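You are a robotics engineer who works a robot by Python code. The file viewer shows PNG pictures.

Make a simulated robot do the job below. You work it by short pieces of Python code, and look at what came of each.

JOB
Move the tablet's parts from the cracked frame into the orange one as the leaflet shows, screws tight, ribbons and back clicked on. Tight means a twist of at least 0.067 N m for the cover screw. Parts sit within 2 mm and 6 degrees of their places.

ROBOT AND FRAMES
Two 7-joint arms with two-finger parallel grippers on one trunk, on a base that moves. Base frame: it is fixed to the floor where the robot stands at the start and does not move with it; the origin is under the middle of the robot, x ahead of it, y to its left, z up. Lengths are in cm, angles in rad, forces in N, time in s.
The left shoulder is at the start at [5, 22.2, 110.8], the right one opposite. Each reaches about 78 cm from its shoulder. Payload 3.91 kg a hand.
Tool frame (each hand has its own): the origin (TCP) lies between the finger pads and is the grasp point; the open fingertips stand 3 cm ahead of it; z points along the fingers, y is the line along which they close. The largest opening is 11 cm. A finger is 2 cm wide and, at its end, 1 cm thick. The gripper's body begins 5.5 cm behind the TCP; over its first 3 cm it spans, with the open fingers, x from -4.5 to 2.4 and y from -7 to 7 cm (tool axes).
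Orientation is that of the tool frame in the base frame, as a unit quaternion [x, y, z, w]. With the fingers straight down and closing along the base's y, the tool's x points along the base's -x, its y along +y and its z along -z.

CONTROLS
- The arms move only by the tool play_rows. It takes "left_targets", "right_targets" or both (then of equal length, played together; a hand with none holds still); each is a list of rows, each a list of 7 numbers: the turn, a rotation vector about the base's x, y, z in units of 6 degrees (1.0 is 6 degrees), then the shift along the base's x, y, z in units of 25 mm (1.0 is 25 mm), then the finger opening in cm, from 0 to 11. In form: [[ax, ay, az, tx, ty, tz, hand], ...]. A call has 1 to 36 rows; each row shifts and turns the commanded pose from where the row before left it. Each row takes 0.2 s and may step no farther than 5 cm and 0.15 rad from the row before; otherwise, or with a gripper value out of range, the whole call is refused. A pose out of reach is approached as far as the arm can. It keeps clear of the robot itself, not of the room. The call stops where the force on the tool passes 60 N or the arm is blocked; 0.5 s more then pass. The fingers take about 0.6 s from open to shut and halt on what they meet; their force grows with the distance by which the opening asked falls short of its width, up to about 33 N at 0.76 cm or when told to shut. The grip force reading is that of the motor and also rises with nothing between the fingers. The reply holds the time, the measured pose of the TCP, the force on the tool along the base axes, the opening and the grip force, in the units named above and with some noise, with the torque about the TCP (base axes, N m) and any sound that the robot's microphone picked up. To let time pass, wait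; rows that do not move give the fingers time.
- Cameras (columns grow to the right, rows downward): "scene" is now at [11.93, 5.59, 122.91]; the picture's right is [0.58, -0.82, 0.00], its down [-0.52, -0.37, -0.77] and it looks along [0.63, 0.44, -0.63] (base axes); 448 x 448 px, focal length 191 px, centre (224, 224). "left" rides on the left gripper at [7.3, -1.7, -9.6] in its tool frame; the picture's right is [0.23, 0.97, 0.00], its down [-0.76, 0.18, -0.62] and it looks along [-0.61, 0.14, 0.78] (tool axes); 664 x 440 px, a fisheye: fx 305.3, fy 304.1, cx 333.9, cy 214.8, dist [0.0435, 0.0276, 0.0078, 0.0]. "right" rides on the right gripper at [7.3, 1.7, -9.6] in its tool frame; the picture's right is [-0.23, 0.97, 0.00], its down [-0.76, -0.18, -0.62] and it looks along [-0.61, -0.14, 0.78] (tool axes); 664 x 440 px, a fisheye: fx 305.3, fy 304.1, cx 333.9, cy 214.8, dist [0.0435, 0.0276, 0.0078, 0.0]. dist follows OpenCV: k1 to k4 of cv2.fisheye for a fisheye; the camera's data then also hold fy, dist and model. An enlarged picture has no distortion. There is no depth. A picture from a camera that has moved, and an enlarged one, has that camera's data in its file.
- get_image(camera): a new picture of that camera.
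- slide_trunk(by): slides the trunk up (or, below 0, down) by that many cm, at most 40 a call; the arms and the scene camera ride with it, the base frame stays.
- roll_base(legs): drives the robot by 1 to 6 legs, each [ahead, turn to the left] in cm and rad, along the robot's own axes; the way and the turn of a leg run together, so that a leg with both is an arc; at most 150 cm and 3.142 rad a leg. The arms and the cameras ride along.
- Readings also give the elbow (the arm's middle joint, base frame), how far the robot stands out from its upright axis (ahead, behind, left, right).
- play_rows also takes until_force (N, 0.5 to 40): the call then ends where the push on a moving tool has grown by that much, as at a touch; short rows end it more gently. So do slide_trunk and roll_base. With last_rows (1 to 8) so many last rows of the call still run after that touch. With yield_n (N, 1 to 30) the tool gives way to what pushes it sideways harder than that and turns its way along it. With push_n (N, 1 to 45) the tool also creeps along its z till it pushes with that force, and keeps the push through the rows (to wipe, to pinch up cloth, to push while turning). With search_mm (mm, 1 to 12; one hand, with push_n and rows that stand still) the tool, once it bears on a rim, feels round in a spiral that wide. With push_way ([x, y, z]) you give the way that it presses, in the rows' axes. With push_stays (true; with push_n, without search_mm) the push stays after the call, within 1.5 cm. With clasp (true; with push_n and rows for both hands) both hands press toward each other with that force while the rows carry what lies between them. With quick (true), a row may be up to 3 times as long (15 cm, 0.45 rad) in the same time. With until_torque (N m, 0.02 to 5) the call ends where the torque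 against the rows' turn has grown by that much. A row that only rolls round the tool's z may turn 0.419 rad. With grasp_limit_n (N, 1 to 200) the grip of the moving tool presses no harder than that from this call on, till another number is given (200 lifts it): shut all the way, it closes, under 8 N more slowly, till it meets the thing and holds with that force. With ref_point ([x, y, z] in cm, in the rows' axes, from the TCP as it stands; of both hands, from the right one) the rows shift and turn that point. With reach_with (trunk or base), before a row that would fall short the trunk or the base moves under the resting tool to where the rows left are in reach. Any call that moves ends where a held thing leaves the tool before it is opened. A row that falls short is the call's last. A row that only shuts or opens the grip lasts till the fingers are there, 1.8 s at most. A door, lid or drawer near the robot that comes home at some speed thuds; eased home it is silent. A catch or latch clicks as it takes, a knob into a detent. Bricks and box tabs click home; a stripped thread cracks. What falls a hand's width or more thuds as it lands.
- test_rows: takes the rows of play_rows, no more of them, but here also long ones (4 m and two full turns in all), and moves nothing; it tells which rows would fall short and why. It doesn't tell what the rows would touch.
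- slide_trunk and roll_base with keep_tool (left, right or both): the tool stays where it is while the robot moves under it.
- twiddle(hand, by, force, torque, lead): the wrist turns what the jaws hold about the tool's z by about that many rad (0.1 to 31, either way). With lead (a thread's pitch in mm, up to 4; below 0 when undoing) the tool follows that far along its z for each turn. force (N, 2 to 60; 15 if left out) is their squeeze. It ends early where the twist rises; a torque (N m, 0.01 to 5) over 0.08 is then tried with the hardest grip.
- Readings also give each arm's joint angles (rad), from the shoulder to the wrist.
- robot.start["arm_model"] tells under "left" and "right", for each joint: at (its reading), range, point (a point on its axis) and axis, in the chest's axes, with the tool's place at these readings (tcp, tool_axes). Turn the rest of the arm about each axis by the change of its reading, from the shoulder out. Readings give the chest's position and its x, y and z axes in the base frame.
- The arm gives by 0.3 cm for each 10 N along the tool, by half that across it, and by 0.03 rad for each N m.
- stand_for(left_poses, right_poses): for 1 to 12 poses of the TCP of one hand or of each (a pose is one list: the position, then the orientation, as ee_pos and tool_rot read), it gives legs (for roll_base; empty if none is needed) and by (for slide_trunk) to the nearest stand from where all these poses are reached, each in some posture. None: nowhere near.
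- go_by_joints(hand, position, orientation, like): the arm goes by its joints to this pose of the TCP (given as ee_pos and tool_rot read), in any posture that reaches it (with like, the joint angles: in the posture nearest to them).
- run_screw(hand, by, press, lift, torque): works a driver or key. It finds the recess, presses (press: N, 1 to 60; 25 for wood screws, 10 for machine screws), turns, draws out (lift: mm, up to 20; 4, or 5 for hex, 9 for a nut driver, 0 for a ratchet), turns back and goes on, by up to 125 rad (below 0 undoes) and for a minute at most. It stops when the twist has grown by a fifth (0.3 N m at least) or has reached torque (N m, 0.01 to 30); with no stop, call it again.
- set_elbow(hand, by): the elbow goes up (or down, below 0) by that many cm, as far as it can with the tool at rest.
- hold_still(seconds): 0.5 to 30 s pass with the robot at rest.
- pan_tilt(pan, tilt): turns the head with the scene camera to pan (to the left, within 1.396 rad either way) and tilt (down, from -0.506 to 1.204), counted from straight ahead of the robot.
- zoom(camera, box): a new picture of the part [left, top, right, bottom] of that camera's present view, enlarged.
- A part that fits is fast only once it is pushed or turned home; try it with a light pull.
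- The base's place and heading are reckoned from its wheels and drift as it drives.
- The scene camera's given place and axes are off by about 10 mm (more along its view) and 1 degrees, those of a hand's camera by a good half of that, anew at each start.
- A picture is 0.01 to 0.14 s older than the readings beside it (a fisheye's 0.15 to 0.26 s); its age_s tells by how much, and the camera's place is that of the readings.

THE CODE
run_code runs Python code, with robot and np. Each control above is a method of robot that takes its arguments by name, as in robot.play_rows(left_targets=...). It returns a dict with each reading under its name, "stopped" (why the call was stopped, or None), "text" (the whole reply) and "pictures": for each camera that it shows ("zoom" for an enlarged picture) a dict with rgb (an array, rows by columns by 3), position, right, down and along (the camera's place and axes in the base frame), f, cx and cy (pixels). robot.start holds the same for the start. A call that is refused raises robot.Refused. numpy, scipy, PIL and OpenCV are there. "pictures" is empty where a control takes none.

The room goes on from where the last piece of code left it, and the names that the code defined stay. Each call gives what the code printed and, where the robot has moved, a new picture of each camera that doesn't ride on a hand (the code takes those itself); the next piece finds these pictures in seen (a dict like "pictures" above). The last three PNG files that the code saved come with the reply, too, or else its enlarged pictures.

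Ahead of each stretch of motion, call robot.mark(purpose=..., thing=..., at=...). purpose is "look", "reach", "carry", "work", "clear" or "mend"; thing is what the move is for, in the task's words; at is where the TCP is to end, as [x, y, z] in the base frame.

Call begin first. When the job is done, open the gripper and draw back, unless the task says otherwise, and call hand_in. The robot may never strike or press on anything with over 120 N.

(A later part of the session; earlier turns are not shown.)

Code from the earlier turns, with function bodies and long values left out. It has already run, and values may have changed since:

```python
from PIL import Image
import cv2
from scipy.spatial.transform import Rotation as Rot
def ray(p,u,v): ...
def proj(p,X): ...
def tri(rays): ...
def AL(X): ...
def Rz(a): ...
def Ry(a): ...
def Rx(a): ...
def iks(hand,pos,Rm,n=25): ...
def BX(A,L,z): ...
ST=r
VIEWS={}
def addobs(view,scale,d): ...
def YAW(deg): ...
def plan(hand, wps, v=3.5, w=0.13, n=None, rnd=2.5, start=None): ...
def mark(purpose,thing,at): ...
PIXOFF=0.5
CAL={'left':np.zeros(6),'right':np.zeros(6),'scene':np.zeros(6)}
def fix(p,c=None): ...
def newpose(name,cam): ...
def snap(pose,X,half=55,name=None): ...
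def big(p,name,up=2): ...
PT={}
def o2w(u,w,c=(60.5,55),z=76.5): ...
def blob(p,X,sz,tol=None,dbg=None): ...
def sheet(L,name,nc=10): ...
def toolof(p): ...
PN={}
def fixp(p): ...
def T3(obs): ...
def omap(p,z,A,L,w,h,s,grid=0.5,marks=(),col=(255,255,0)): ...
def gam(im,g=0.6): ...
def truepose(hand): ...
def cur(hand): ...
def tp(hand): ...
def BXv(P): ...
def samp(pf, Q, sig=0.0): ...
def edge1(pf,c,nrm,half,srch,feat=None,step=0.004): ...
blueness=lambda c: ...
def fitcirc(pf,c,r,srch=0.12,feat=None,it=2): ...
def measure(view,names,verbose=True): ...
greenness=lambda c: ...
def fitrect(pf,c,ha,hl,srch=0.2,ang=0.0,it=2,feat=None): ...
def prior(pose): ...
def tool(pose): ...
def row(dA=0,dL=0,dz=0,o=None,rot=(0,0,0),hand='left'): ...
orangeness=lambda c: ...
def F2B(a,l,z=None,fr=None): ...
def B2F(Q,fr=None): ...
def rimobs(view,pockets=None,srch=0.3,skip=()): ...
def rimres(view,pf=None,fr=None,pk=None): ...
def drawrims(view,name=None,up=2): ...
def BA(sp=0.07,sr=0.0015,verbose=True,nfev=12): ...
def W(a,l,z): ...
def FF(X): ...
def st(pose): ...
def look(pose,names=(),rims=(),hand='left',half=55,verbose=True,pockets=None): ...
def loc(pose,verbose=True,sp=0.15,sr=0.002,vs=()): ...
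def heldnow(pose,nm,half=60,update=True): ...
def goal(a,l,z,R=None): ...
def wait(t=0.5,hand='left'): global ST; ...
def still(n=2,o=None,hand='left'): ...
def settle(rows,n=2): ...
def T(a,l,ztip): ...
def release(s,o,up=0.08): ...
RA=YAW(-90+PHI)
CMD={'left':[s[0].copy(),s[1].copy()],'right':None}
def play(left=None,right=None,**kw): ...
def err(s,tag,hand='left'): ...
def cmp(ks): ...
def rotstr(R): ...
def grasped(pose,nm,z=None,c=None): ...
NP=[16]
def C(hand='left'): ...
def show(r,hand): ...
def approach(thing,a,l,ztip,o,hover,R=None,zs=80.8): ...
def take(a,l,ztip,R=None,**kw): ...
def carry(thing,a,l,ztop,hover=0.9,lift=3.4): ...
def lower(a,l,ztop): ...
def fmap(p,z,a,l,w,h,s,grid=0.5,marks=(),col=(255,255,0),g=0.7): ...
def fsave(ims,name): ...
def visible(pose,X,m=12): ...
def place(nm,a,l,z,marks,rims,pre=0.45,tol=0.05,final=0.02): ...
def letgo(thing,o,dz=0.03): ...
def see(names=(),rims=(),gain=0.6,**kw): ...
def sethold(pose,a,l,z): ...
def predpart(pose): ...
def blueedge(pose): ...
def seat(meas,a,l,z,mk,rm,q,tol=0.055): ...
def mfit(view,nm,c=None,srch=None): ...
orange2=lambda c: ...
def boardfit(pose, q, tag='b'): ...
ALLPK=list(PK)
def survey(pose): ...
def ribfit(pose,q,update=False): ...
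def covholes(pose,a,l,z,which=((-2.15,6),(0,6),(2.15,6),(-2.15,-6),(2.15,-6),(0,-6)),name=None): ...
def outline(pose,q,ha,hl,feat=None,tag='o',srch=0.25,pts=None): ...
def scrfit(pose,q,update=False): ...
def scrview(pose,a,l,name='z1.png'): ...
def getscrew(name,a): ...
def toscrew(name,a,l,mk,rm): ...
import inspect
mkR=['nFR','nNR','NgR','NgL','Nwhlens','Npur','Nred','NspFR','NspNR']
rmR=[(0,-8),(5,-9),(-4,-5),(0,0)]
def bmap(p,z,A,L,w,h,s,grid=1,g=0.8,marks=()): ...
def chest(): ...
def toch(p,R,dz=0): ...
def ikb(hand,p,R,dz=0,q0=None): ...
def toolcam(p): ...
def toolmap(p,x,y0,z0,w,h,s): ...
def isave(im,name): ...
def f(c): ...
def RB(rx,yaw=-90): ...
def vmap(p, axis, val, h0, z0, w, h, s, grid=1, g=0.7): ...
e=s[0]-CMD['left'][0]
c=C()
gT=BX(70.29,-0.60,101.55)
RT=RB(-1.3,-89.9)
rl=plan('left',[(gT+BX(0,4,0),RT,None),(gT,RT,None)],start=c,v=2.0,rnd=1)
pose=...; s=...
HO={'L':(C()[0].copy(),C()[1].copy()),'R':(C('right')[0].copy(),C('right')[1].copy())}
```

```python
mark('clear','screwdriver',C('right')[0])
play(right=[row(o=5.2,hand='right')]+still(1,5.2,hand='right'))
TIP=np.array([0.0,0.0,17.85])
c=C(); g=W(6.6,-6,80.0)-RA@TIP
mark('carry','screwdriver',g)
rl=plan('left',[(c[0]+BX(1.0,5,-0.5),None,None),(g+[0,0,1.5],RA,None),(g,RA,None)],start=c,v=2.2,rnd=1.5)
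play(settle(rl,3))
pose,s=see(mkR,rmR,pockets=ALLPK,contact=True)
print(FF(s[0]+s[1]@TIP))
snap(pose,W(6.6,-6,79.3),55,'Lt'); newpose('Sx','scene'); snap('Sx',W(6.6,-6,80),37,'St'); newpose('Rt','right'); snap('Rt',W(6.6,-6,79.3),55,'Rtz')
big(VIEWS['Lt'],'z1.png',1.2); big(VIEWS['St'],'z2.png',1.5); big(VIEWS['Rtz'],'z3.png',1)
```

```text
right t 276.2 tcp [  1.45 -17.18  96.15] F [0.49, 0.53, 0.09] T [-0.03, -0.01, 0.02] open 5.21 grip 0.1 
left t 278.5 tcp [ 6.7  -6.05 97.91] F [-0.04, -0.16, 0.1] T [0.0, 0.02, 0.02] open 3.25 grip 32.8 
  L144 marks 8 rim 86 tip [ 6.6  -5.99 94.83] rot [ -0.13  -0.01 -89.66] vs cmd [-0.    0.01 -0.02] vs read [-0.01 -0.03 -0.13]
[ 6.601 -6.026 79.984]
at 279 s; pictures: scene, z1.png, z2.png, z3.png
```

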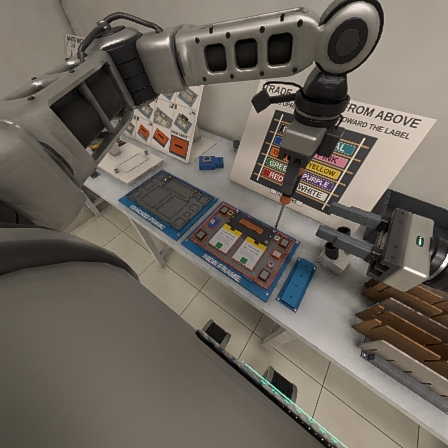

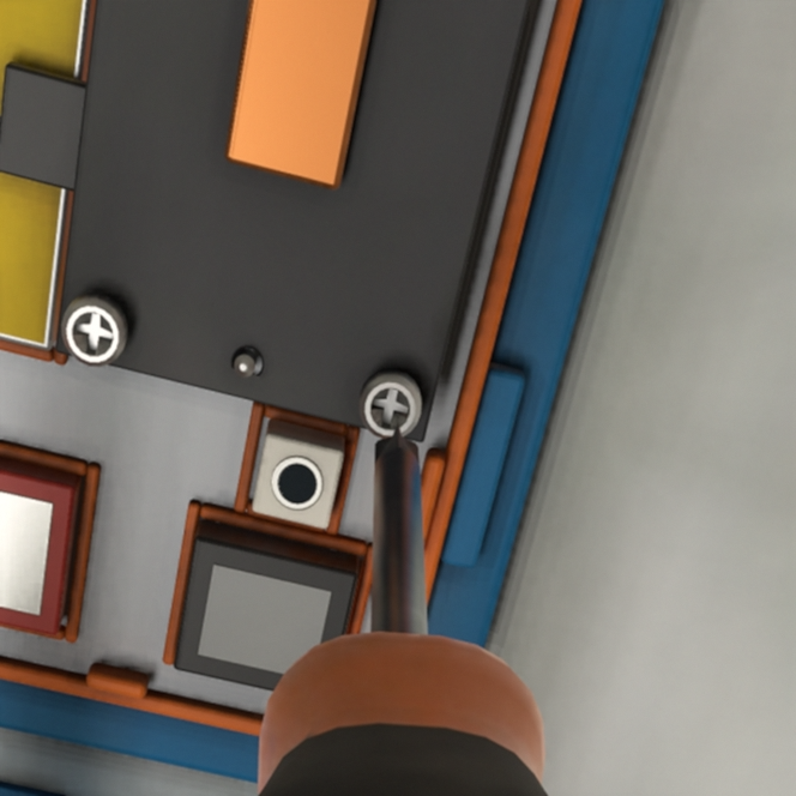

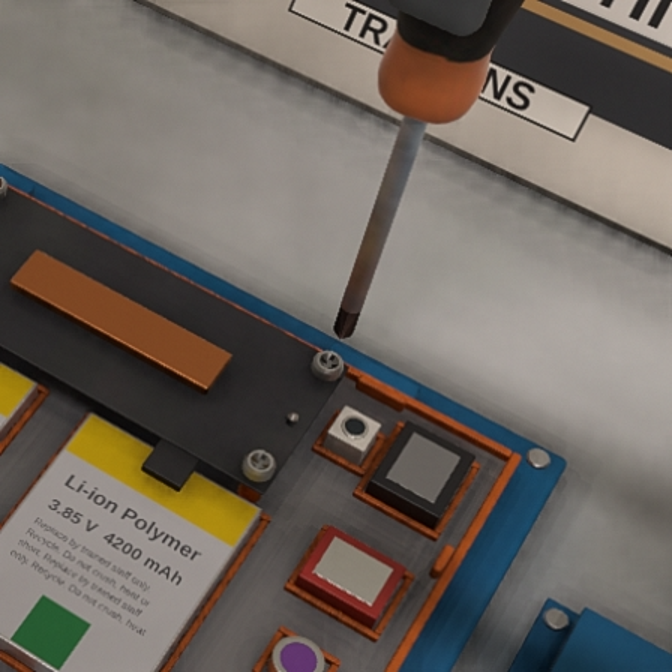

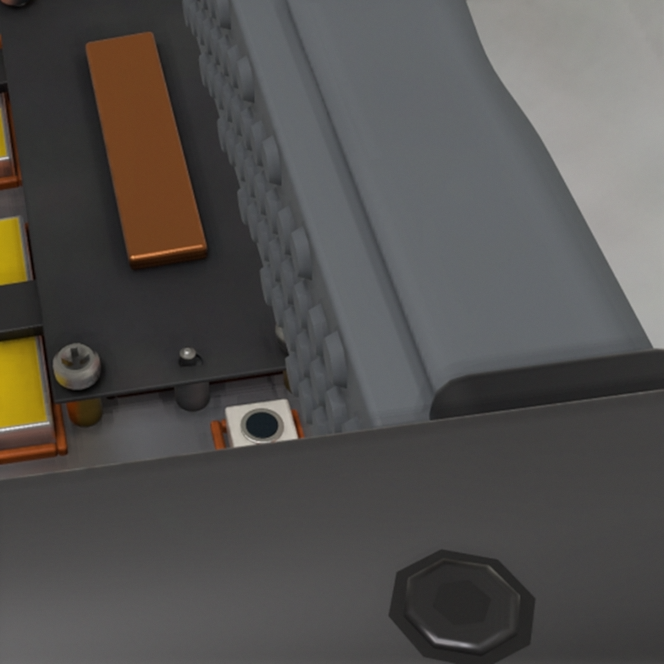

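```python
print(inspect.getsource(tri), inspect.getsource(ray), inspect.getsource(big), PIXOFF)
def tri2(obs):
    A=np.zeros((3,3)); b=np.zeros(3); rs=[]
    for v,u0,v0 in obs:
        o,d=ray(fixp(VIEWS[v]),u0,v0); d=d/np.linalg.norm(d); M=np.eye(3)-np.outer(d,d); A+=M; b+=M@o; rs.append((M,o))
    X=np.linalg.solve(A,b); return X,[round(float(np.linalg.norm(M@(X-o))),3) for M,o in rs]
X,e=tri2([('Lt',398/1.2,425/1.2),('St',341/1.5,339/1.5)]); print('tip',FF(X),e, s[1].T@(X-s[0]))
Y,e=tri2([('Lt',392/1.2,407/1.2),('St',328/1.5,362/1.5)]); print('screw',FF(Y),e)
a1=fmap('Lt',78.78,6.6,-6,3,3,130,marks=[(6.6,-6,0.285)]); a2=fmap('St',78.78,6.6,-6,3,3,130,marks=[(6.6,-6,0.285)])
z=FF(X)[2]; a3=fmap('Lt',z,6.6,-6,3,3,130,marks=[(*FF(X)[:2],0.05)]); a4=fmap('St',z,6.6,-6,3,3,130,marks=[(*FF(X)[:2],0.05)])
isave(np.vstack([np.hstack([a1,a2]),np.hstack([a3,a4])]),'z1.png')
```

```text
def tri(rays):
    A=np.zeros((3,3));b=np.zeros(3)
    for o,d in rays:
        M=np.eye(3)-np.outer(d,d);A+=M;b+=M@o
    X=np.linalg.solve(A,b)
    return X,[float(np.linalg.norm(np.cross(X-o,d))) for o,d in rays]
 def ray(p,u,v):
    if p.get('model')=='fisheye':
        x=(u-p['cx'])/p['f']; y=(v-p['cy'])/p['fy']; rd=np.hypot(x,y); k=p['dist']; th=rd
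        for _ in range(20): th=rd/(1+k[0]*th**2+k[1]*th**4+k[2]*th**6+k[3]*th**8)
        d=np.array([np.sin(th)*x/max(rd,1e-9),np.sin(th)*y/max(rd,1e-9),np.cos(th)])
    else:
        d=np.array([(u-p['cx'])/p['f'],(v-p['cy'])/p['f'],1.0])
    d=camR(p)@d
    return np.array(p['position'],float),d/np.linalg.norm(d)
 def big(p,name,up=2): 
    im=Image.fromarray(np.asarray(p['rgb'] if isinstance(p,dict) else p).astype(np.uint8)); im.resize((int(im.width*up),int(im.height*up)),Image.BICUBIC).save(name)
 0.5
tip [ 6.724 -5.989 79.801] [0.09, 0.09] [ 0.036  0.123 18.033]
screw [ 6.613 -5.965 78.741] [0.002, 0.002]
at 279 s; pictures: z1.png
```

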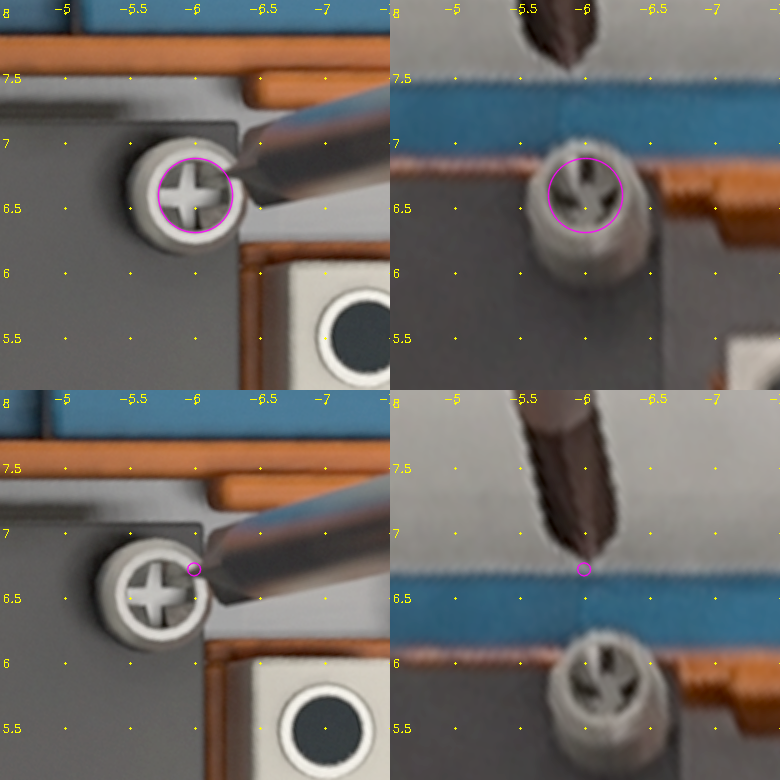

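```python
TIP=s[1].T@(W(6.67,-6.04,79.92)-s[0]); print(TIP)
CMD['left']=[s[0].copy(),s[1].copy()]
def tipgoal(a,l,z,R=None):
    R=RA if R is None else R
    return W(a,l,z)-R@TIP,R
g,R=tipgoal(6.6,-6,79.3,s[1])
mark('work','far-right cover screw',g)
play(settle(plan('left',[(g,R,None)],start=C(),v=0.6)))
pose,s=see(mkR,rmR,pockets=ALLPK,contact=True); tp=FF(s[0]+s[1]@TIP); print(tp)
if np.hypot(tp[0]-6.6,tp[1]+6)<0.15 and 79.1<tp[2]<79.7:
    r=robot.run_screw(hand='left',by=40,press=10,lift=4,torque=0.1); ST=r; print(r['text'])
newpose('Sx','scene'); big(snap('Sx',W(6.6,-6,80),37,'St'),'z2.png',1.5)
newpose('Lx','left'); big(VIEWS['Lx'],'z1.png',1.3)
```

```text
[-0.014  0.069 17.914]
left t 279.6 tcp [ 6.52 -5.82 97.06] F [-0.02, 0.11, 0.3] T [0.03, 0.03, 0.01] open 3.25 grip 33.0 
  L145 marks 8 rim 78 tip [ 6.46 -5.77 94.1 ] rot [ -0.19  -0.03 -89.6 ] vs cmd [-0.07  0.18 -0.11] vs read [ 0.02  0.03 -0.04]
[ 6.537 -5.839 79.187]
at 280 s; pictures: scene, z2.png, z1.png
```

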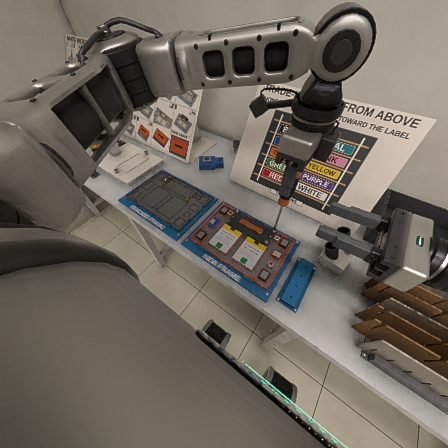

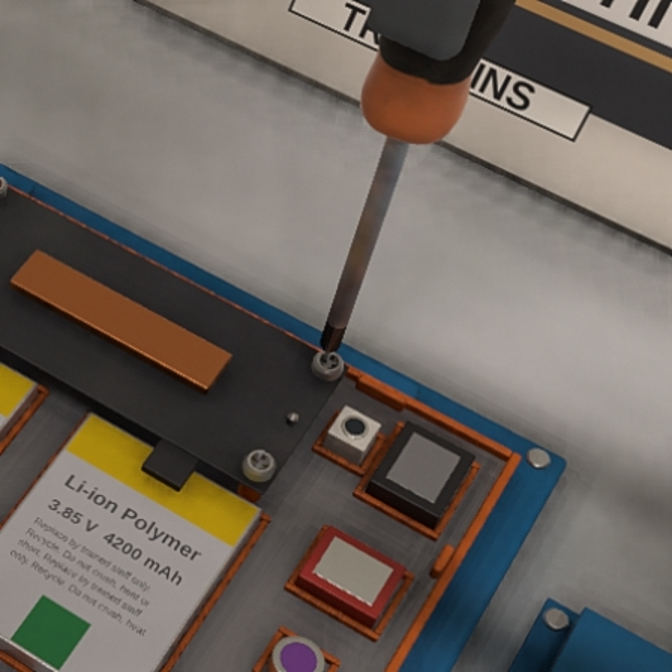

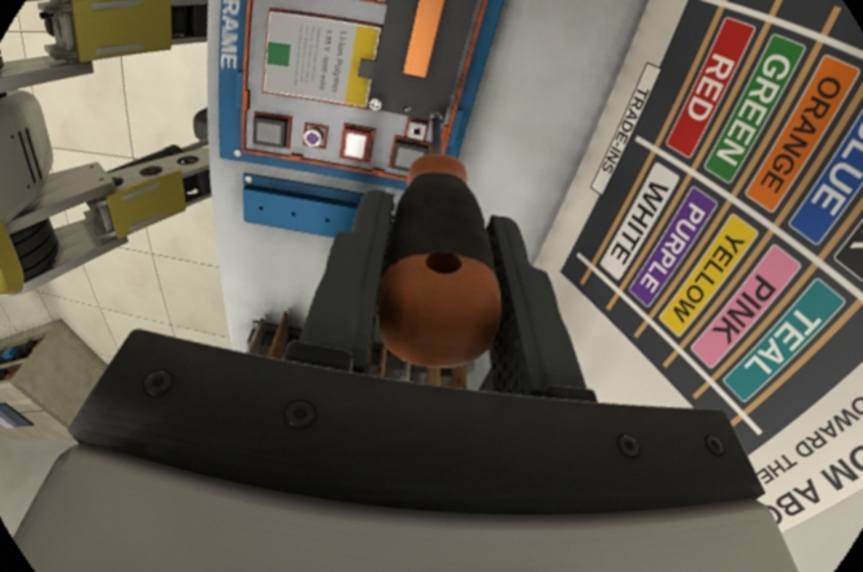

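```python
play(settle([row(dA=0.04,dL=-0.11,dz=0.05)]))
pose,s=see(mkR,rmR,pockets=ALLPK,contact=True); tp=FF(s[0]+s[1]@TIP); print(tp)
if np.hypot(tp[0]-6.6,tp[1]+6)<0.15 and 79.08<tp[2]<79.7:
    r=robot.run_screw(hand='left',by=40,press=10,lift=4,torque=0.1); ST=r; print(r['text'])
newpose('Sx','scene'); big(snap('Sx',W(6.6,-6,80),37,'St'),'z2.png',1.5)
newpose('Lx','left'); big(VIEWS['Lx'],'z1.png',1.3)
```

```text
left t 280.3 tcp [ 6.42 -5.76 97.22] F [-0.22, -0.25, 0.09] T [0.02, 0.02, -0.02] open 3.25 grip 33.1 
  L146 marks 8 rim 79 tip [ 6.42 -5.91 94.15] rot [ -0.23  -0.09 -89.6 ] vs cmd [-0.15  0.16 -0.11] vs read [-0.04 -0.09 -0.11]
[ 6.51  -5.981 79.238]
clock: 341.4
left_ee_pos: [72.54, 22.17, 96.83]
left_tool_rot: [0.999, -0.041, 0.003, -0.003]
left_wrist_force: [-0.2, -0.2, -1.5]
left_torque: [0.01, -0.02, -0.03]
left_opening: 3.25
left_grasp_force: 32.7
left_joint angles: [1.501, 0.548, -1.335, 1.796, 1.548, -1.78, -2.192]
left_elbow: [56.19, 45.03, 109.89]
right_ee_pos: [69.7, 10.14, 96.16]
right_tool_rot: [0.472, 0.566, 0.431, -0.52]
right_wrist_force: [-0.4, -0.1, 0.0]
right_torque: [0.0, 0.01, 0.0]
right_opening: 5.21
right_grasp_force: 0.1
right_joint angles: [1.042, 0.913, -1.419, 2.018, -0.387, 0.445, -1.63]
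right_elbow: [63.9, -35.76, 101.56]
trunk travel left (down, up): [-35.3, 13.0]
robot x, y, heading: [32.78, 3.47, 0.212]
stands out: [52.5, 29.3, 42.4, 50.9]
chest position: [32.98, 3.45, 111.38]
chest axes: [[0.9786, 0.2057, 0.0], [-0.2057, 0.9786, 0.0], [0.0, 0.0, 1.0]]
head pan, tilt: [0.62, 0.92]
turned: 14.102
at 341 s; pictures: scene, z2.png, z1.png
```

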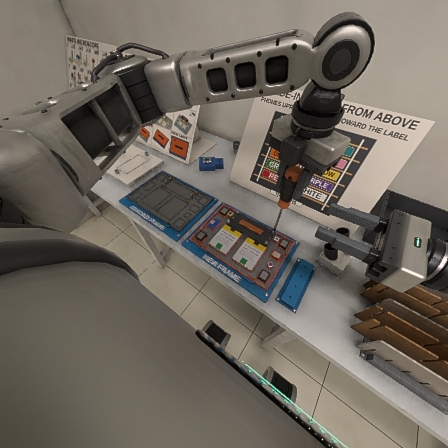

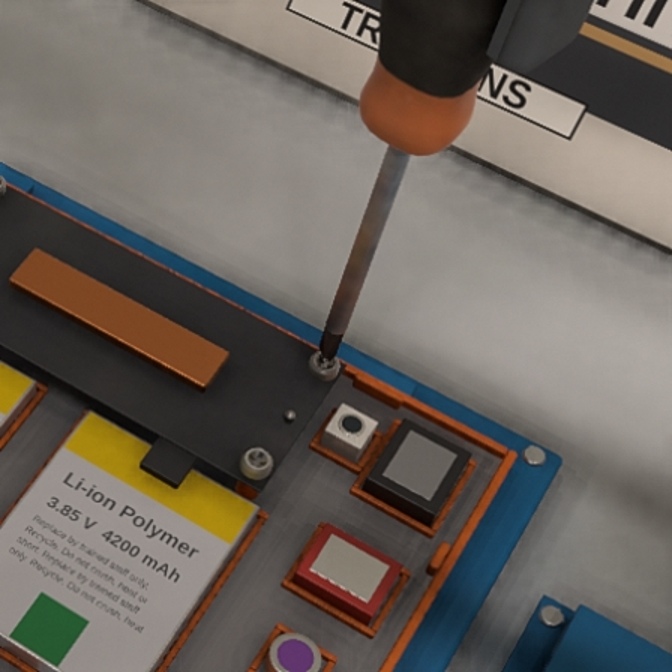

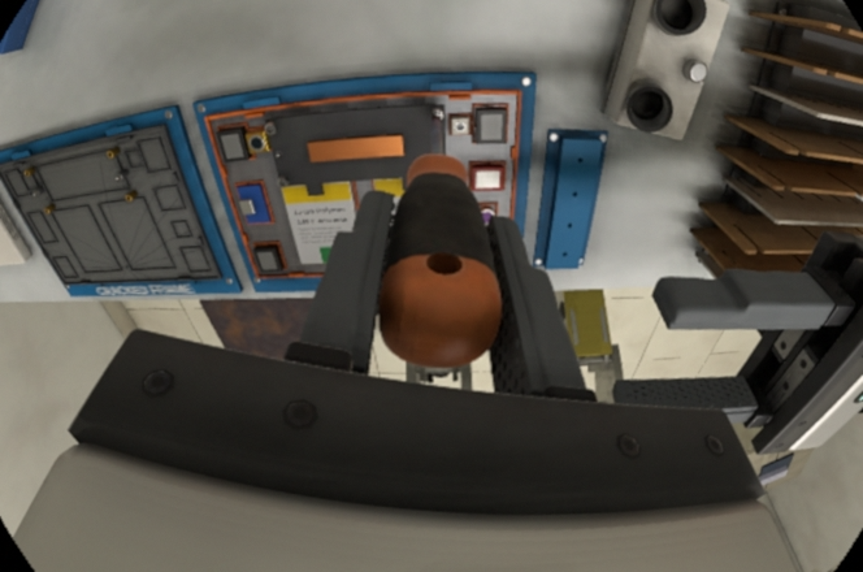

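```python
print({k:v for k,v in r.items() if k not in('pictures','text') and not k.startswith(('left','right'))})
mkA=['nFR','nFL','nNR','NgR','NgL','Nwhlens','Ngoldlens','Nred','NspFR','NspFL']
def seeall():
    CMD['left']=list(cur('left')[:2])
    pose,s=see(mkA,[(5,-9),(0,-9),(5,9),(0,8)],pockets=ALLPK,contact=True)
    CMD['left']=[s[0].copy(),s[1].copy()]; print('tip',FF(s[0]+s[1]@TIP).round(3)); return pose,s
pose,s=seeall()
snap(pose,W(6.6,-6,79.0),55,'Lt'); big(VIEWS['Lt'],'z1.png',1.2)
newpose('Sx','scene'); snap('Sx',W(4.5,-6,79),37,'St')
isave(np.hstack([fmap('St',78.77,4.5,-6,4,7,110,marks=[(6.6,-6,0.285),(2.3,-6,0.285)]),fmap('Lt',78.77,4.5,-6,4,7,110,marks=[(6.6,-6,0.285),(2.3,-6,0.285)])]),'z2.png')
```

```text
{'stopped': None, 'clock': 341.4, 'trunk travel left (down, up)': [-35.3, 13.0], 'robot x, y, heading': [32.78, 3.47, 0.212], 'stands out': [52.5, 29.3, 42.4, 50.9], 'chest position': [32.98, 3.45, 111.38], 'chest axes': [[0.9786, 0.2057, 0.0], [-0.2057, 0.9786, 0.0], [0.0, 0.0, 1.0]], 'head pan, tilt': [0.62, 0.92], 'turned': 14.102}
  L147 marks 8 rim 29 tip [ 6.39 -5.91 93.58] rot [  0.28  -0.59 164.65] vs cmd [-0.19 -0.08 -0.22] vs read [-0.2  -0.07 -0.21]
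tip [ 6.516 -5.9   78.67 ]
at 341 s; pictures: z1.png, z2.png
```

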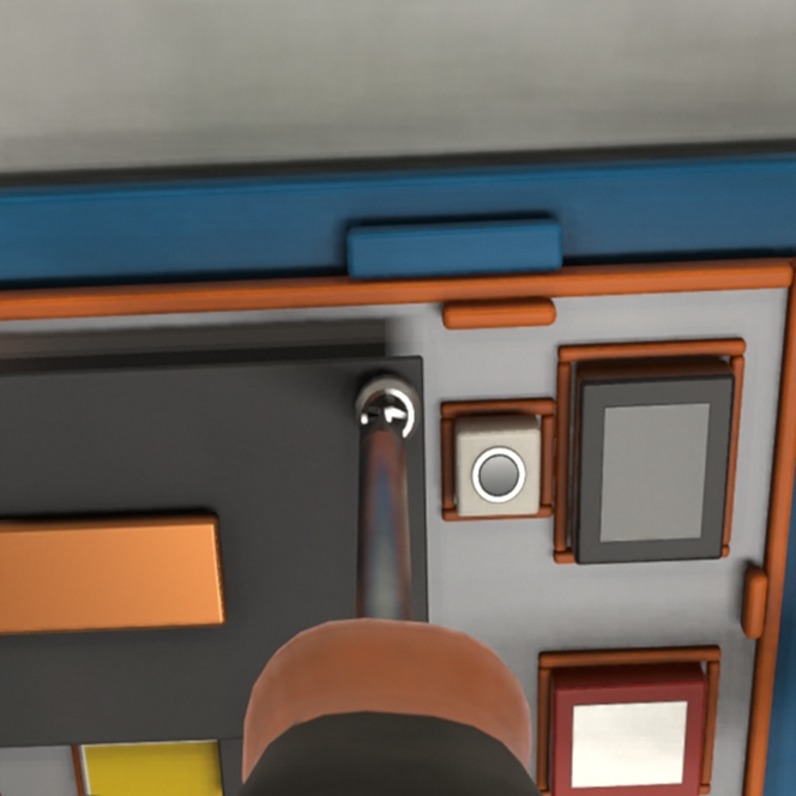

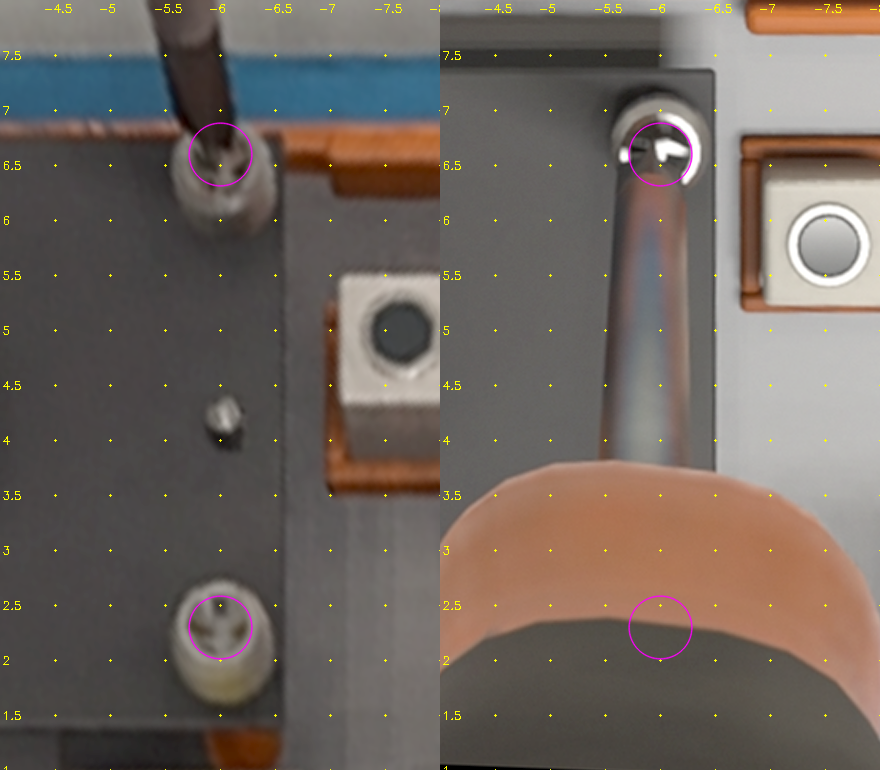

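```python
def extra(r): return ' | '.join(l for l in r['text'].split('\n') if not l.startswith(('right_','trunk travel','robot x','stands out','chest axes','head pan','left_elbow')))
r=robot.run_screw(hand='left',by=30,press=10,lift=4,torque=0.1); ST=r; print(extra(r))
pose,s=seeall()
snap(pose,W(6.6,-6,79.0),55,'Lt'); big(VIEWS['Lt'],'z1.png',1.2)
newpose('Sx','scene'); snap('Sx',W(4.5,-6,79),37,'St')
isave(np.hstack([fmap('St',78.77,4.5,-6,4,7,110,marks=[(6.6,-6,0.285),(2.3,-6,0.285)]),fmap('Lt',78.77,4.5,-6,4,7,110,marks=[(6.6,-6,0.285),(2.3,-6,0.285)])]),'z2.png')
```

```text
clock: 377.6 | left_ee_pos: [72.65, 21.94, 96.23] | left_tool_rot: [0.721, 0.693, 0.0, -0.002] | left_wrist_force: [-1.1, 0.1, 0.3] | left_torque: [-0.01, 0.01, -0.02] | left_opening: 3.28 | left_grasp_force: 32.2 | left_joint angles: [1.504, 0.545, -1.354, 1.787, 1.555, -1.765, -0.585] | chest position: [32.9, 3.32, 111.11] | turned: 11.275 | stopped: the twist has grown
  L148 marks 6 rim 74 tip [ 6.57 -6.04 93.2 ] rot [   0.13    0.1  -102.9 ] vs cmd [-0.06 -0.08  0.  ] vs read [-0.04  0.01 -0.02]
tip [ 6.606 -6.032 78.286]
at 378 s; pictures: scene, z1.png, z2.png
```

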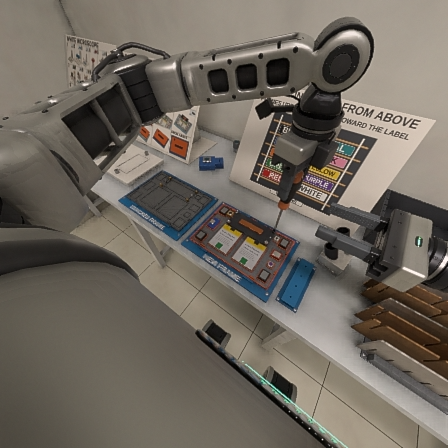

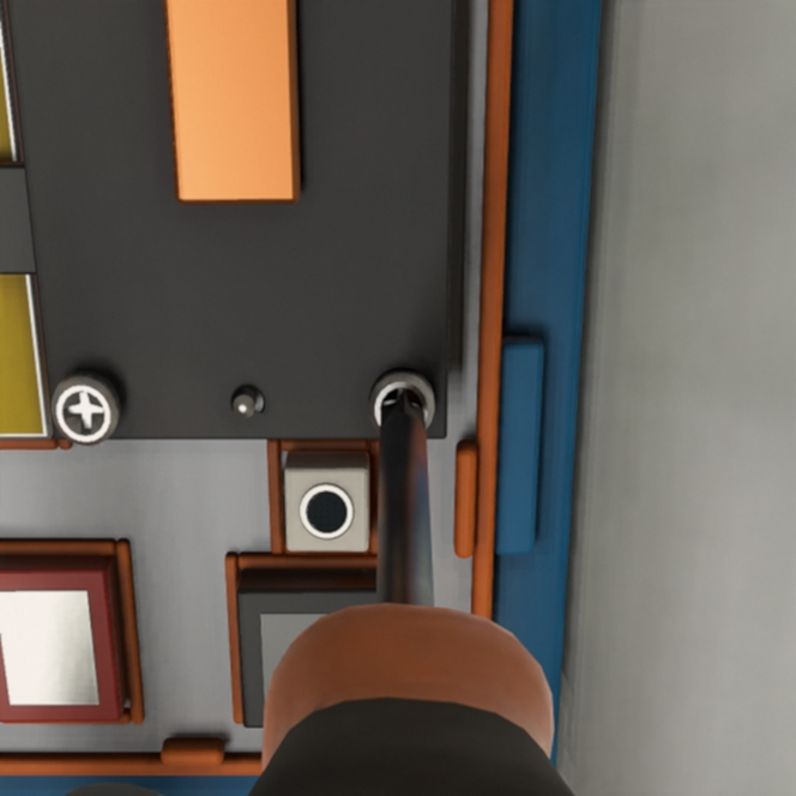

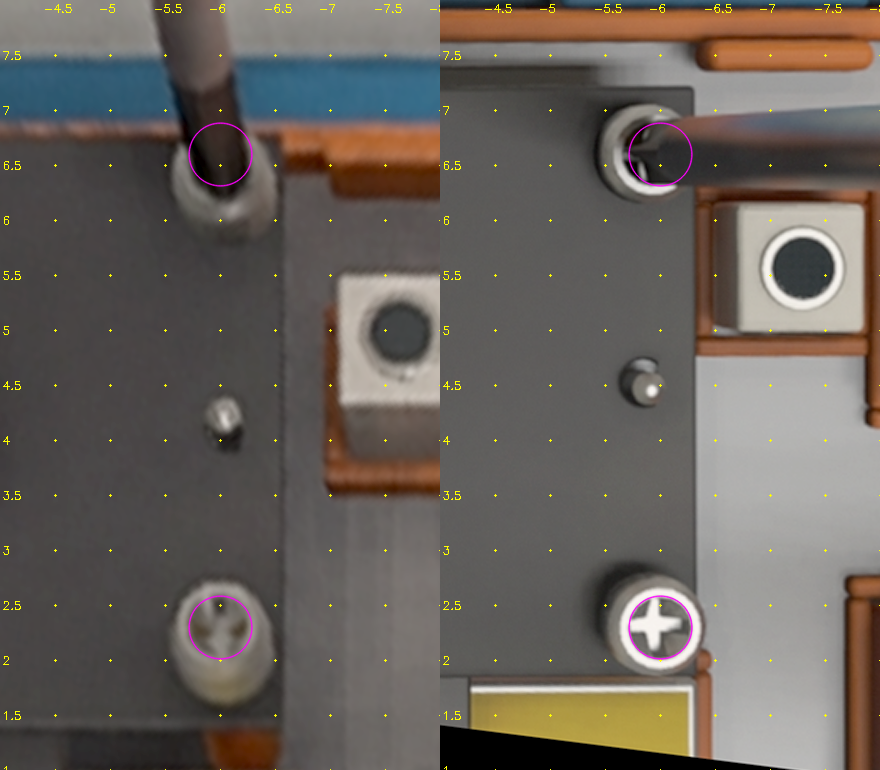

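```python
def tz(n=4):
    global ST
    v=[]
    for i in range(n):
        ST=robot.hold_still(seconds=0.5); v.append(ST['left_torque'][2])
    return np.round(np.mean(v),3),v,ST.get('left_mean force')
def yawnow(): 
    R=Rot.from_quat(ST['left_tool_rot']).as_matrix(); return rotstr(R)
print('rest',tz(3),yawnow())
mark('work','far-right cover screw',s[0])
r=play([[0,0,0,0,0,0,0]]*2+[[0,0,-0.13,0,0,0,0]]*24,push_n=9,until_torque=0.08)
print(yawnow(),tz(4),yawnow())
pose,s=seeall()
snap(pose,W(6.6,-6,79.0),55,'Lt'); big(VIEWS['Lt'],'z1.png',1.2)
```

```text
rest (np.float64(-0.01), [-0.03, -0.02, 0.02], [0.01, -0.05, -0.17]) [   0.25    0.03 -103.05]
left t 382.4 tcp [ 6.58 -6.18 96.23] F [0.8, -0.4, -0.1] T [0.0, -0.02, 0.06] open 3.28 grip 32.9 stopped in row 12 (left hand): the torque grew by the amount asked; the commanded pose is now the measured one
[   0.45    0.13 -109.29] (np.float64(0.05), [0.05, 0.05, 0.03, 0.07], [-0.5, -0.08, -0.5]) [   0.45    0.13 -109.29]
  L149 marks 6 rim 64 tip [ 6.57 -6.11 93.21] rot [   0.35    0.12 -109.32] vs cmd [ 0.07  0.05 -0.02] vs read [ 0.03  0.06 -0.03]
tip [ 6.595 -6.054 78.297]
at 384 s; pictures: scene, z1.png
```

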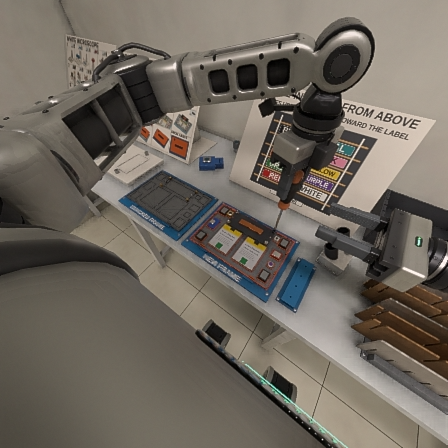

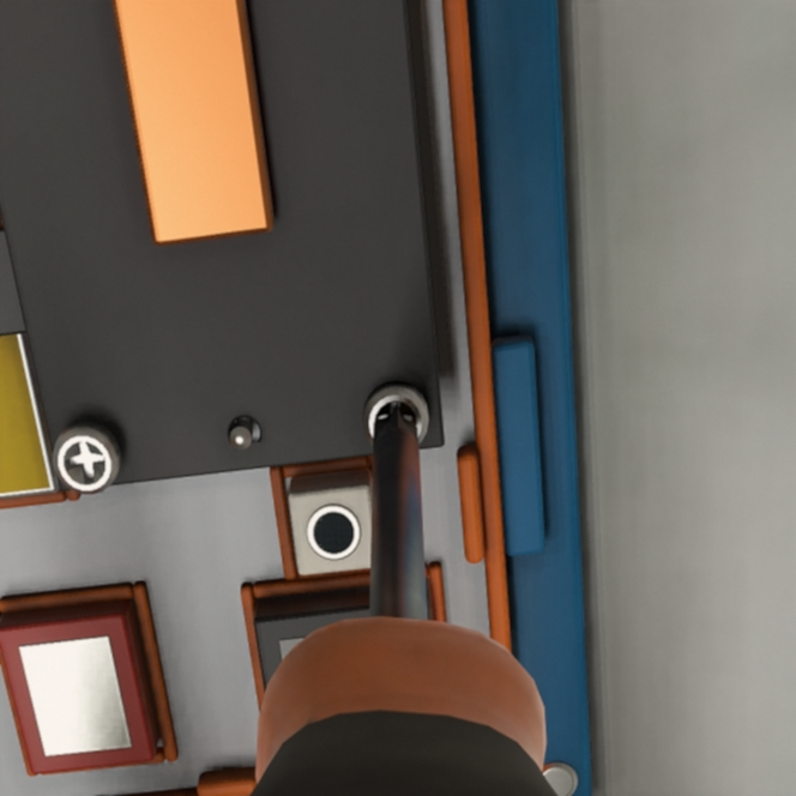

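```python
r=play([[0,0,0,0,0,0,0]]*3+[[0,0,-1/12,0,0,0,0]]*2+[[0,0,0,0,0,0,0]]*2,push_n=9,push_stays=True)
print(yawnow(),tz(6),yawnow())
```

```text
left t 386.0 tcp [ 6.66 -6.11 96.24] F [-0.68, 0.4, 7.87] T [0.05, 0.09, 0.03] open 3.28 grip 32.1 
[   0.41   -0.03 -110.19] (np.float64(0.043), [0.05, 0.07, 0.04, 0.02, 0.05, 0.03], [-0.84, 0.11, 8.14]) [   0.41   -0.03 -110.19]
at 389 s; pictures: scene
```

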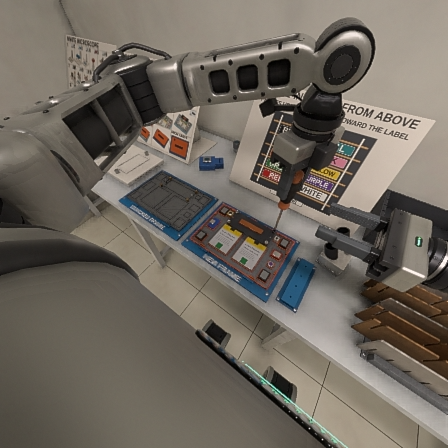

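```python
def turn(deg,press=9):
    n=max(1,int(np.ceil(deg/2.0)))
    return play([[0,0,-deg/n/6,0,0,0,0]]*n+[[0,0,0,0,0,0,0]]*2,push_n=press,push_stays=True)
for i in range(3):
    turn(3); m=tz(4); print(yawnow(),m)
    if m[0]>0.085: break
newpose('Lx','left'); pose,s=seeall()
snap(pose,W(6.6,-6,79.0),55,'Lt'); big(VIEWS['Lt'],'z1.png',1.2)
```

```text
left t 390.0 tcp [ 6.65 -6.12 96.24] F [-0.54, 0.24, 7.94] T [0.04, 0.14, 0.07] open 3.28 grip 32.6 
[   0.41   -0.04 -113.12] (np.float64(0.068), [0.04, 0.08, 0.08, 0.07], [-0.61, 0.51, 7.96])
left t 393.1 tcp [ 6.69 -6.12 96.24] F [-0.72, 0.13, 8.15] T [0.05, 0.17, 0.14] open 3.28 grip 32.6 
[   0.51   -0.   -116.31] (np.float64(0.092), [0.1, 0.08, 0.11, 0.08], [-0.72, 0.07, 8.06])
  L150 marks 7 rim 66 tip [ 6.55 -6.12 93.2 ] rot [   0.41    0.06 -116.16] vs cmd [ 0.04  0.07 -0.1 ] vs read [-0.04  0.05 -0.09]
tip [ 6.596 -6.055 78.288]
at 395 s; pictures: scene, z1.png
```

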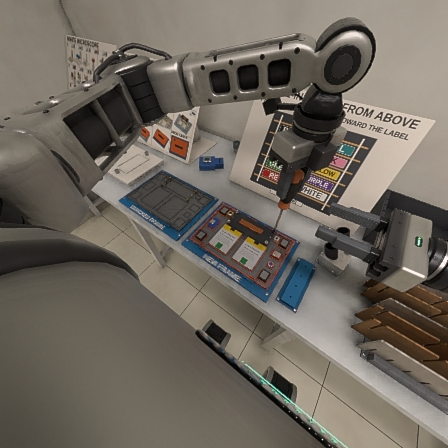

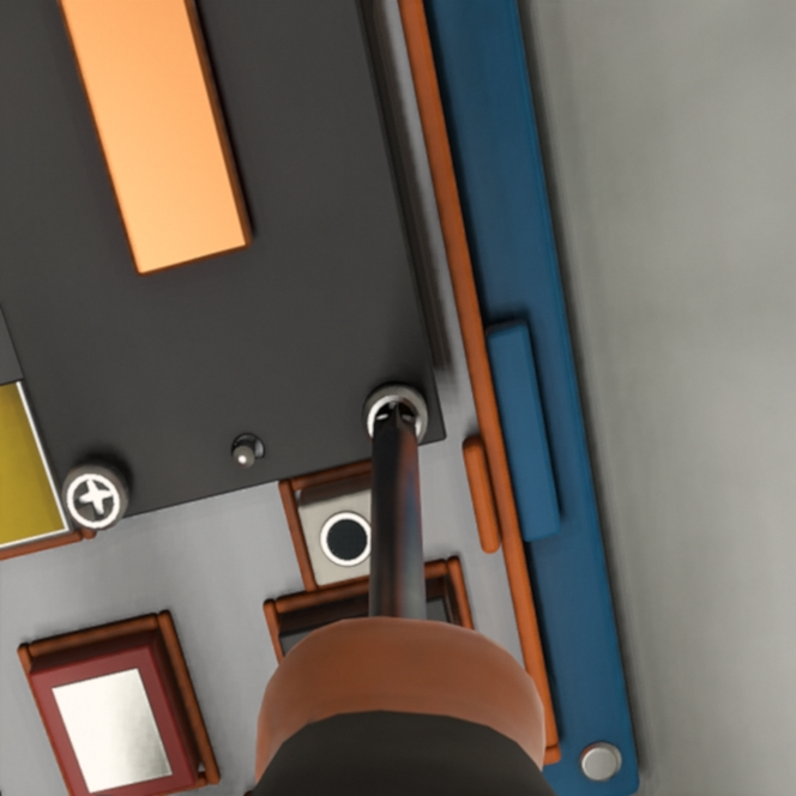

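```python
RZ=Rz(np.radians(0))
def tonext(name,a,l,unw=12,mk=None,rm=None,R=None):
    R=RA if R is None else R
    c=C(); g,_=tipgoal(a,l,79.85,R)
    mark('carry',name,g-[0,0,0.5])
    r0=[[0,0,unw/12,0,0,0.06,0]]*2 if unw else []
    R1=Rz(np.radians(unw))@c[1]; p1=c[0]+[0,0,0.3 if unw else 0]
    u=p1.copy(); u[2]=g[2]+0.9
    rl=plan('left',[(p1+[0,0,0.9],None,None),(u,None,None),(g+[0,0,0.9],R,None),(g,R,None)],start=(p1,R1,0),v=2.2,w=0.14,rnd=0.9)
    play(settle(r0+rl,3))
    pose,s=see(mk,rm,pockets=ALLPK); print('tip',FF(s[0]+s[1]@TIP).round(3))
    g,_=tipgoal(a,l,79.35,R); mark('work',name,g)
    play(settle(plan('left',[(g,R,None)],start=C(),v=0.6)))
    pose,s=see(mk,rm,pockets=ALLPK,contact=True); tp=FF(s[0]+s[1]@TIP); print('tip',tp.round(3))
    snap(pose,W(a,l,79.0),55,'Lt'); newpose('Sx','scene'); snap('Sx',W(a,l,79),37,'St')
    isave(np.hstack([fmap('St',tp[2],a,l,3,3,130,marks=[(tp[0],tp[1],0.05)]),fmap('St',78.77,a,l,3,3,130,marks=[(a,l,0.285)]),fmap('Lt',78.77,a,l,3,3,130,marks=[(a,l,0.285)])]),'z2.png')
    return pose,s,tp
mkL2=['nFL','nNL','NgL','NgR','Ngoldlens','NspFL','NspNL','nFR','nNR','Nwhlens','Nred']; rmL2=[(0,9),(5,9),(-4,6),(0,-8),(5,-9)]
pose,s,tp=tonext('far-left cover screw',6.6,6.0,12,mkL2,rmL2)
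```

```text
left t 398.1 tcp [ 6.71  6.33 97.31] F [-0.2, 0.06, -1.27] T [0.02, 0.03, -0.02] open 3.28 grip 32.4 
  L151 marks 8 rim 72 tip [ 6.74  6.35 94.2 ] rot [ -0.07   0.29 -90.3 ] vs cmd [ 0.22  0.34 -0.56] vs read [ 0.1  -0.04 -0.12]
left t 398.7 tcp [ 6.71  6.32 97.32] F [-0.51, -0.07, -0.38] T [0.01, 0.01, -0.04] open 3.28 grip 32.5 
  L152 marks 8 rim 73 tip [ 6.73  6.35 94.26] rot [ -0.15   0.14 -90.33] vs cmd [ 0.21  0.35 -0.5 ] vs read [ 0.05 -0.01 -0.09]
tip [ 6.763  6.302 79.346]
left t 399.6 tcp [ 6.51  5.92 97.17] F [0.09, -0.25, -0.61] T [0.01, 0.0, 0.05] open 3.28 grip 32.2 
  L153 marks 8 rim 77 tip [ 6.55  5.98 94.06] rot [ -0.24   0.03 -89.77] vs cmd [ 0.02 -0.02 -0.2 ] vs read [ 0.05  0.04 -0.09]
tip [ 6.608  5.907 79.147]
at 400 s; pictures: scene, z2.png
```

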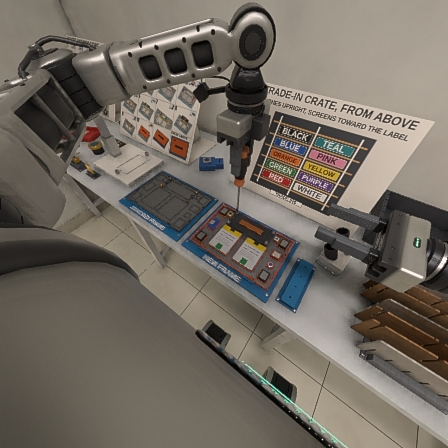

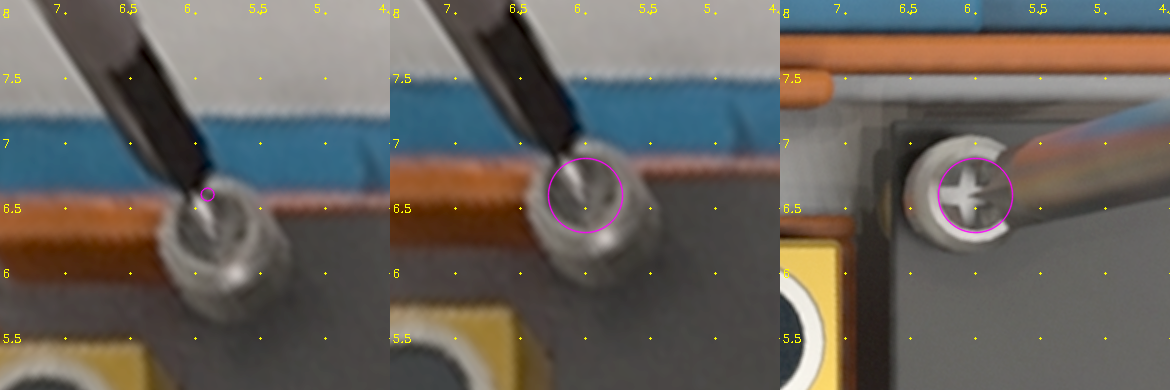

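```python
def drive(a,l,calls=2):
    global ST
    tot=0
    for i in range(calls):
        r=robot.run_screw(hand='left',by=40,press=10,lift=4,torque=0.1); ST=r; print(extra(r)); tot+=r.get('turned',0)
        rest=[x for x in r['text'].split('\n') if not x.startswith(('clock','left_','right_','trunk travel','robot x','stands out','chest','head pan','turned','left joints','right joints'))]
        if r['stopped'] or rest: break
    print('total',tot)
    pose,s=seeall()
    snap(pose,W(a,l,79.0),55,'Lt'); big(VIEWS['Lt'],'z1.png',1.0)
    newpose('Sx','scene'); snap('Sx',W(4.5,l,79),37,'St')
    isave(np.hstack([fmap('St',78.62,4.5,l,4,7,110,marks=[(6.6,l,0.285),(2.3,l,0.285)]),fmap('Lt',78.62,4.5,l,4,7,110,marks=[(6.6,l,0.285),(2.3,l,0.285)])]),'z2.png')
    return r,tot
mkA=['nFR','nFL','nNR','nNL','NgR','NgL','Nwhlens','Ngoldlens','Nred','NspFR','NspFL']
r,tot=drive(6.6,6.0)
```

```text
clock: 455.4 | left_ee_pos: [70.25, 33.91, 96.79] | left_tool_rot: [0.991, 0.133, -0.001, 0.002] | left_wrist_force: [0.2, 0.5, -0.9] | left_torque: [0.02, -0.04, 0.0] | left_opening: 3.26 | left_grasp_force: 32.4 | left_joint angles: [1.386, 0.874, -1.183, 1.866, 1.529, -1.84, -2.119] | chest position: [33.05, 3.38, 111.36] | turned: 12.531
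clock: 476.0 | left_ee_pos: [70.45, 33.86, 96.84] | left_tool_rot: [0.979, 0.204, -0.003, 0.0] | left_wrist_force: [0.1, 0.0, -1.3] | left_torque: [0.02, 0.0, 0.01] | left_opening: 3.14 | left_grasp_force: 32.9 | left_joint angles: [1.389, 0.873, -1.196, 1.862, 1.531, -1.833, -1.974] | chest position: [32.98, 3.51, 111.43] | turned: 6.37 | stopped: it turns freely and follows no thread
total 18.901
  L154 marks 8 rim 51 tip [ 6.47  5.95 93.7 ] rot [   0.      0.26 -167.24] vs cmd [-0.08 -0.15 -0.16] vs read [-0.12 -0.12 -0.14]
tip [ 6.406  5.882 78.787]
at 476 s; pictures: scene, z1.png, z2.png
```

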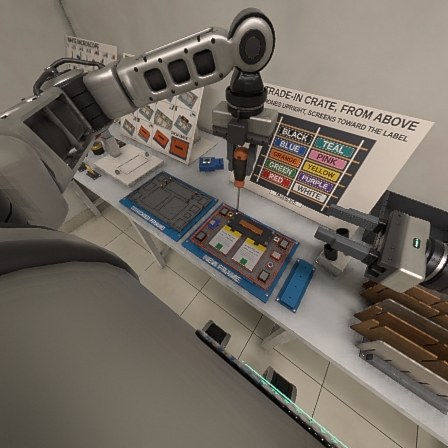

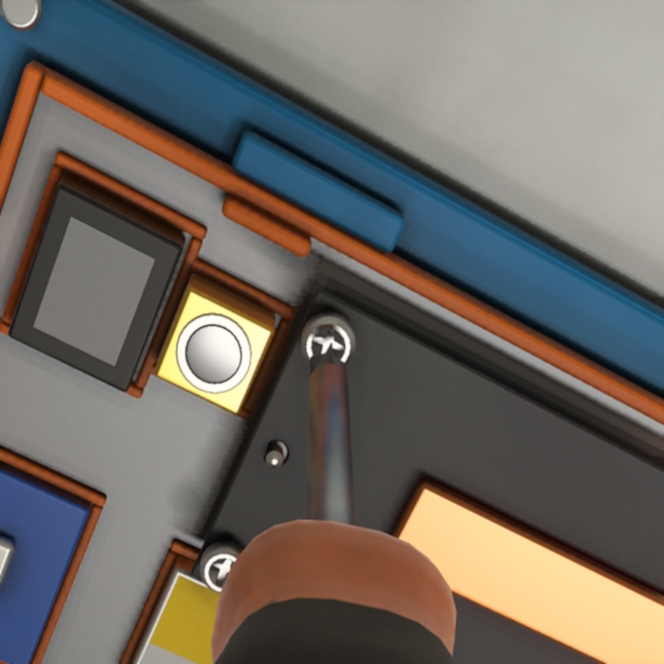

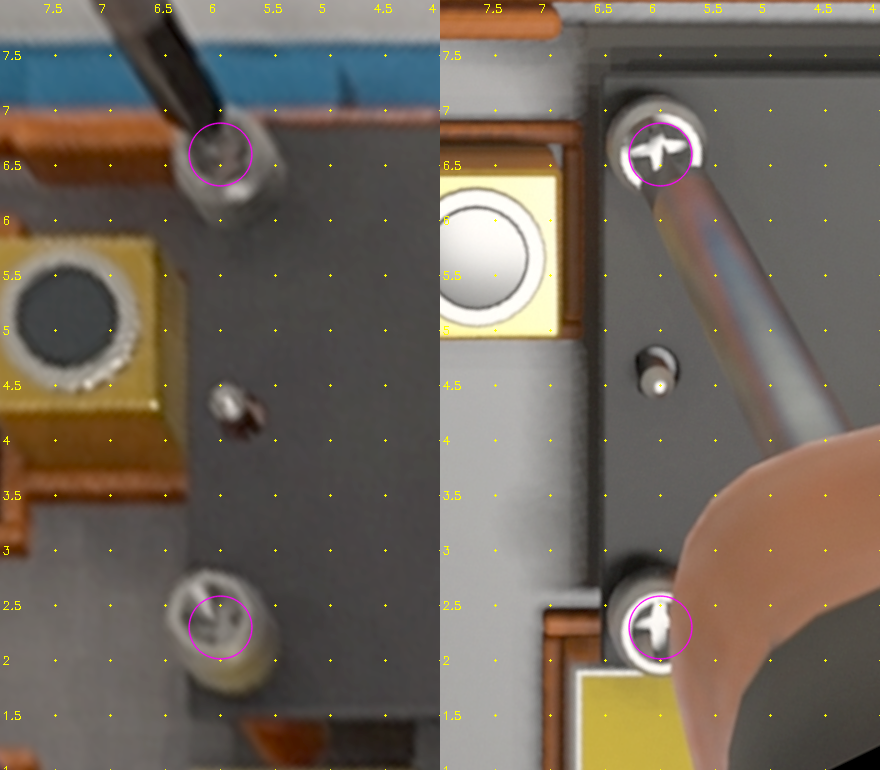

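```python
def tipobs(pose,s,a,l):
    tp=FF(s[0]+s[1]@TIP)
    return np.hstack([fmap('St',tp[2],a,l,3,3,130,marks=[(tp[0],tp[1],0.05)]),fmap('Lt',tp[2],a,l,3,3,130,marks=[(tp[0],tp[1],0.05)])])
pose='L%d'%NP[0]; s=tool(pose)
isave(np.hstack([np.asarray(VIEWS[k]['rgb'])[40:340,210:470] for k in('L144','L150','L153',pose)]),'z1.png'); big(np.array(Image.open('z1.png')),'z1.png',1.3)
isave(tipobs(pose,s,6.6,6),'z2.png')
big(VIEWS['St'],'z3.png',1.6)
```

```text
at 476 s; pictures: z1.png, z2.png, z3.png
```

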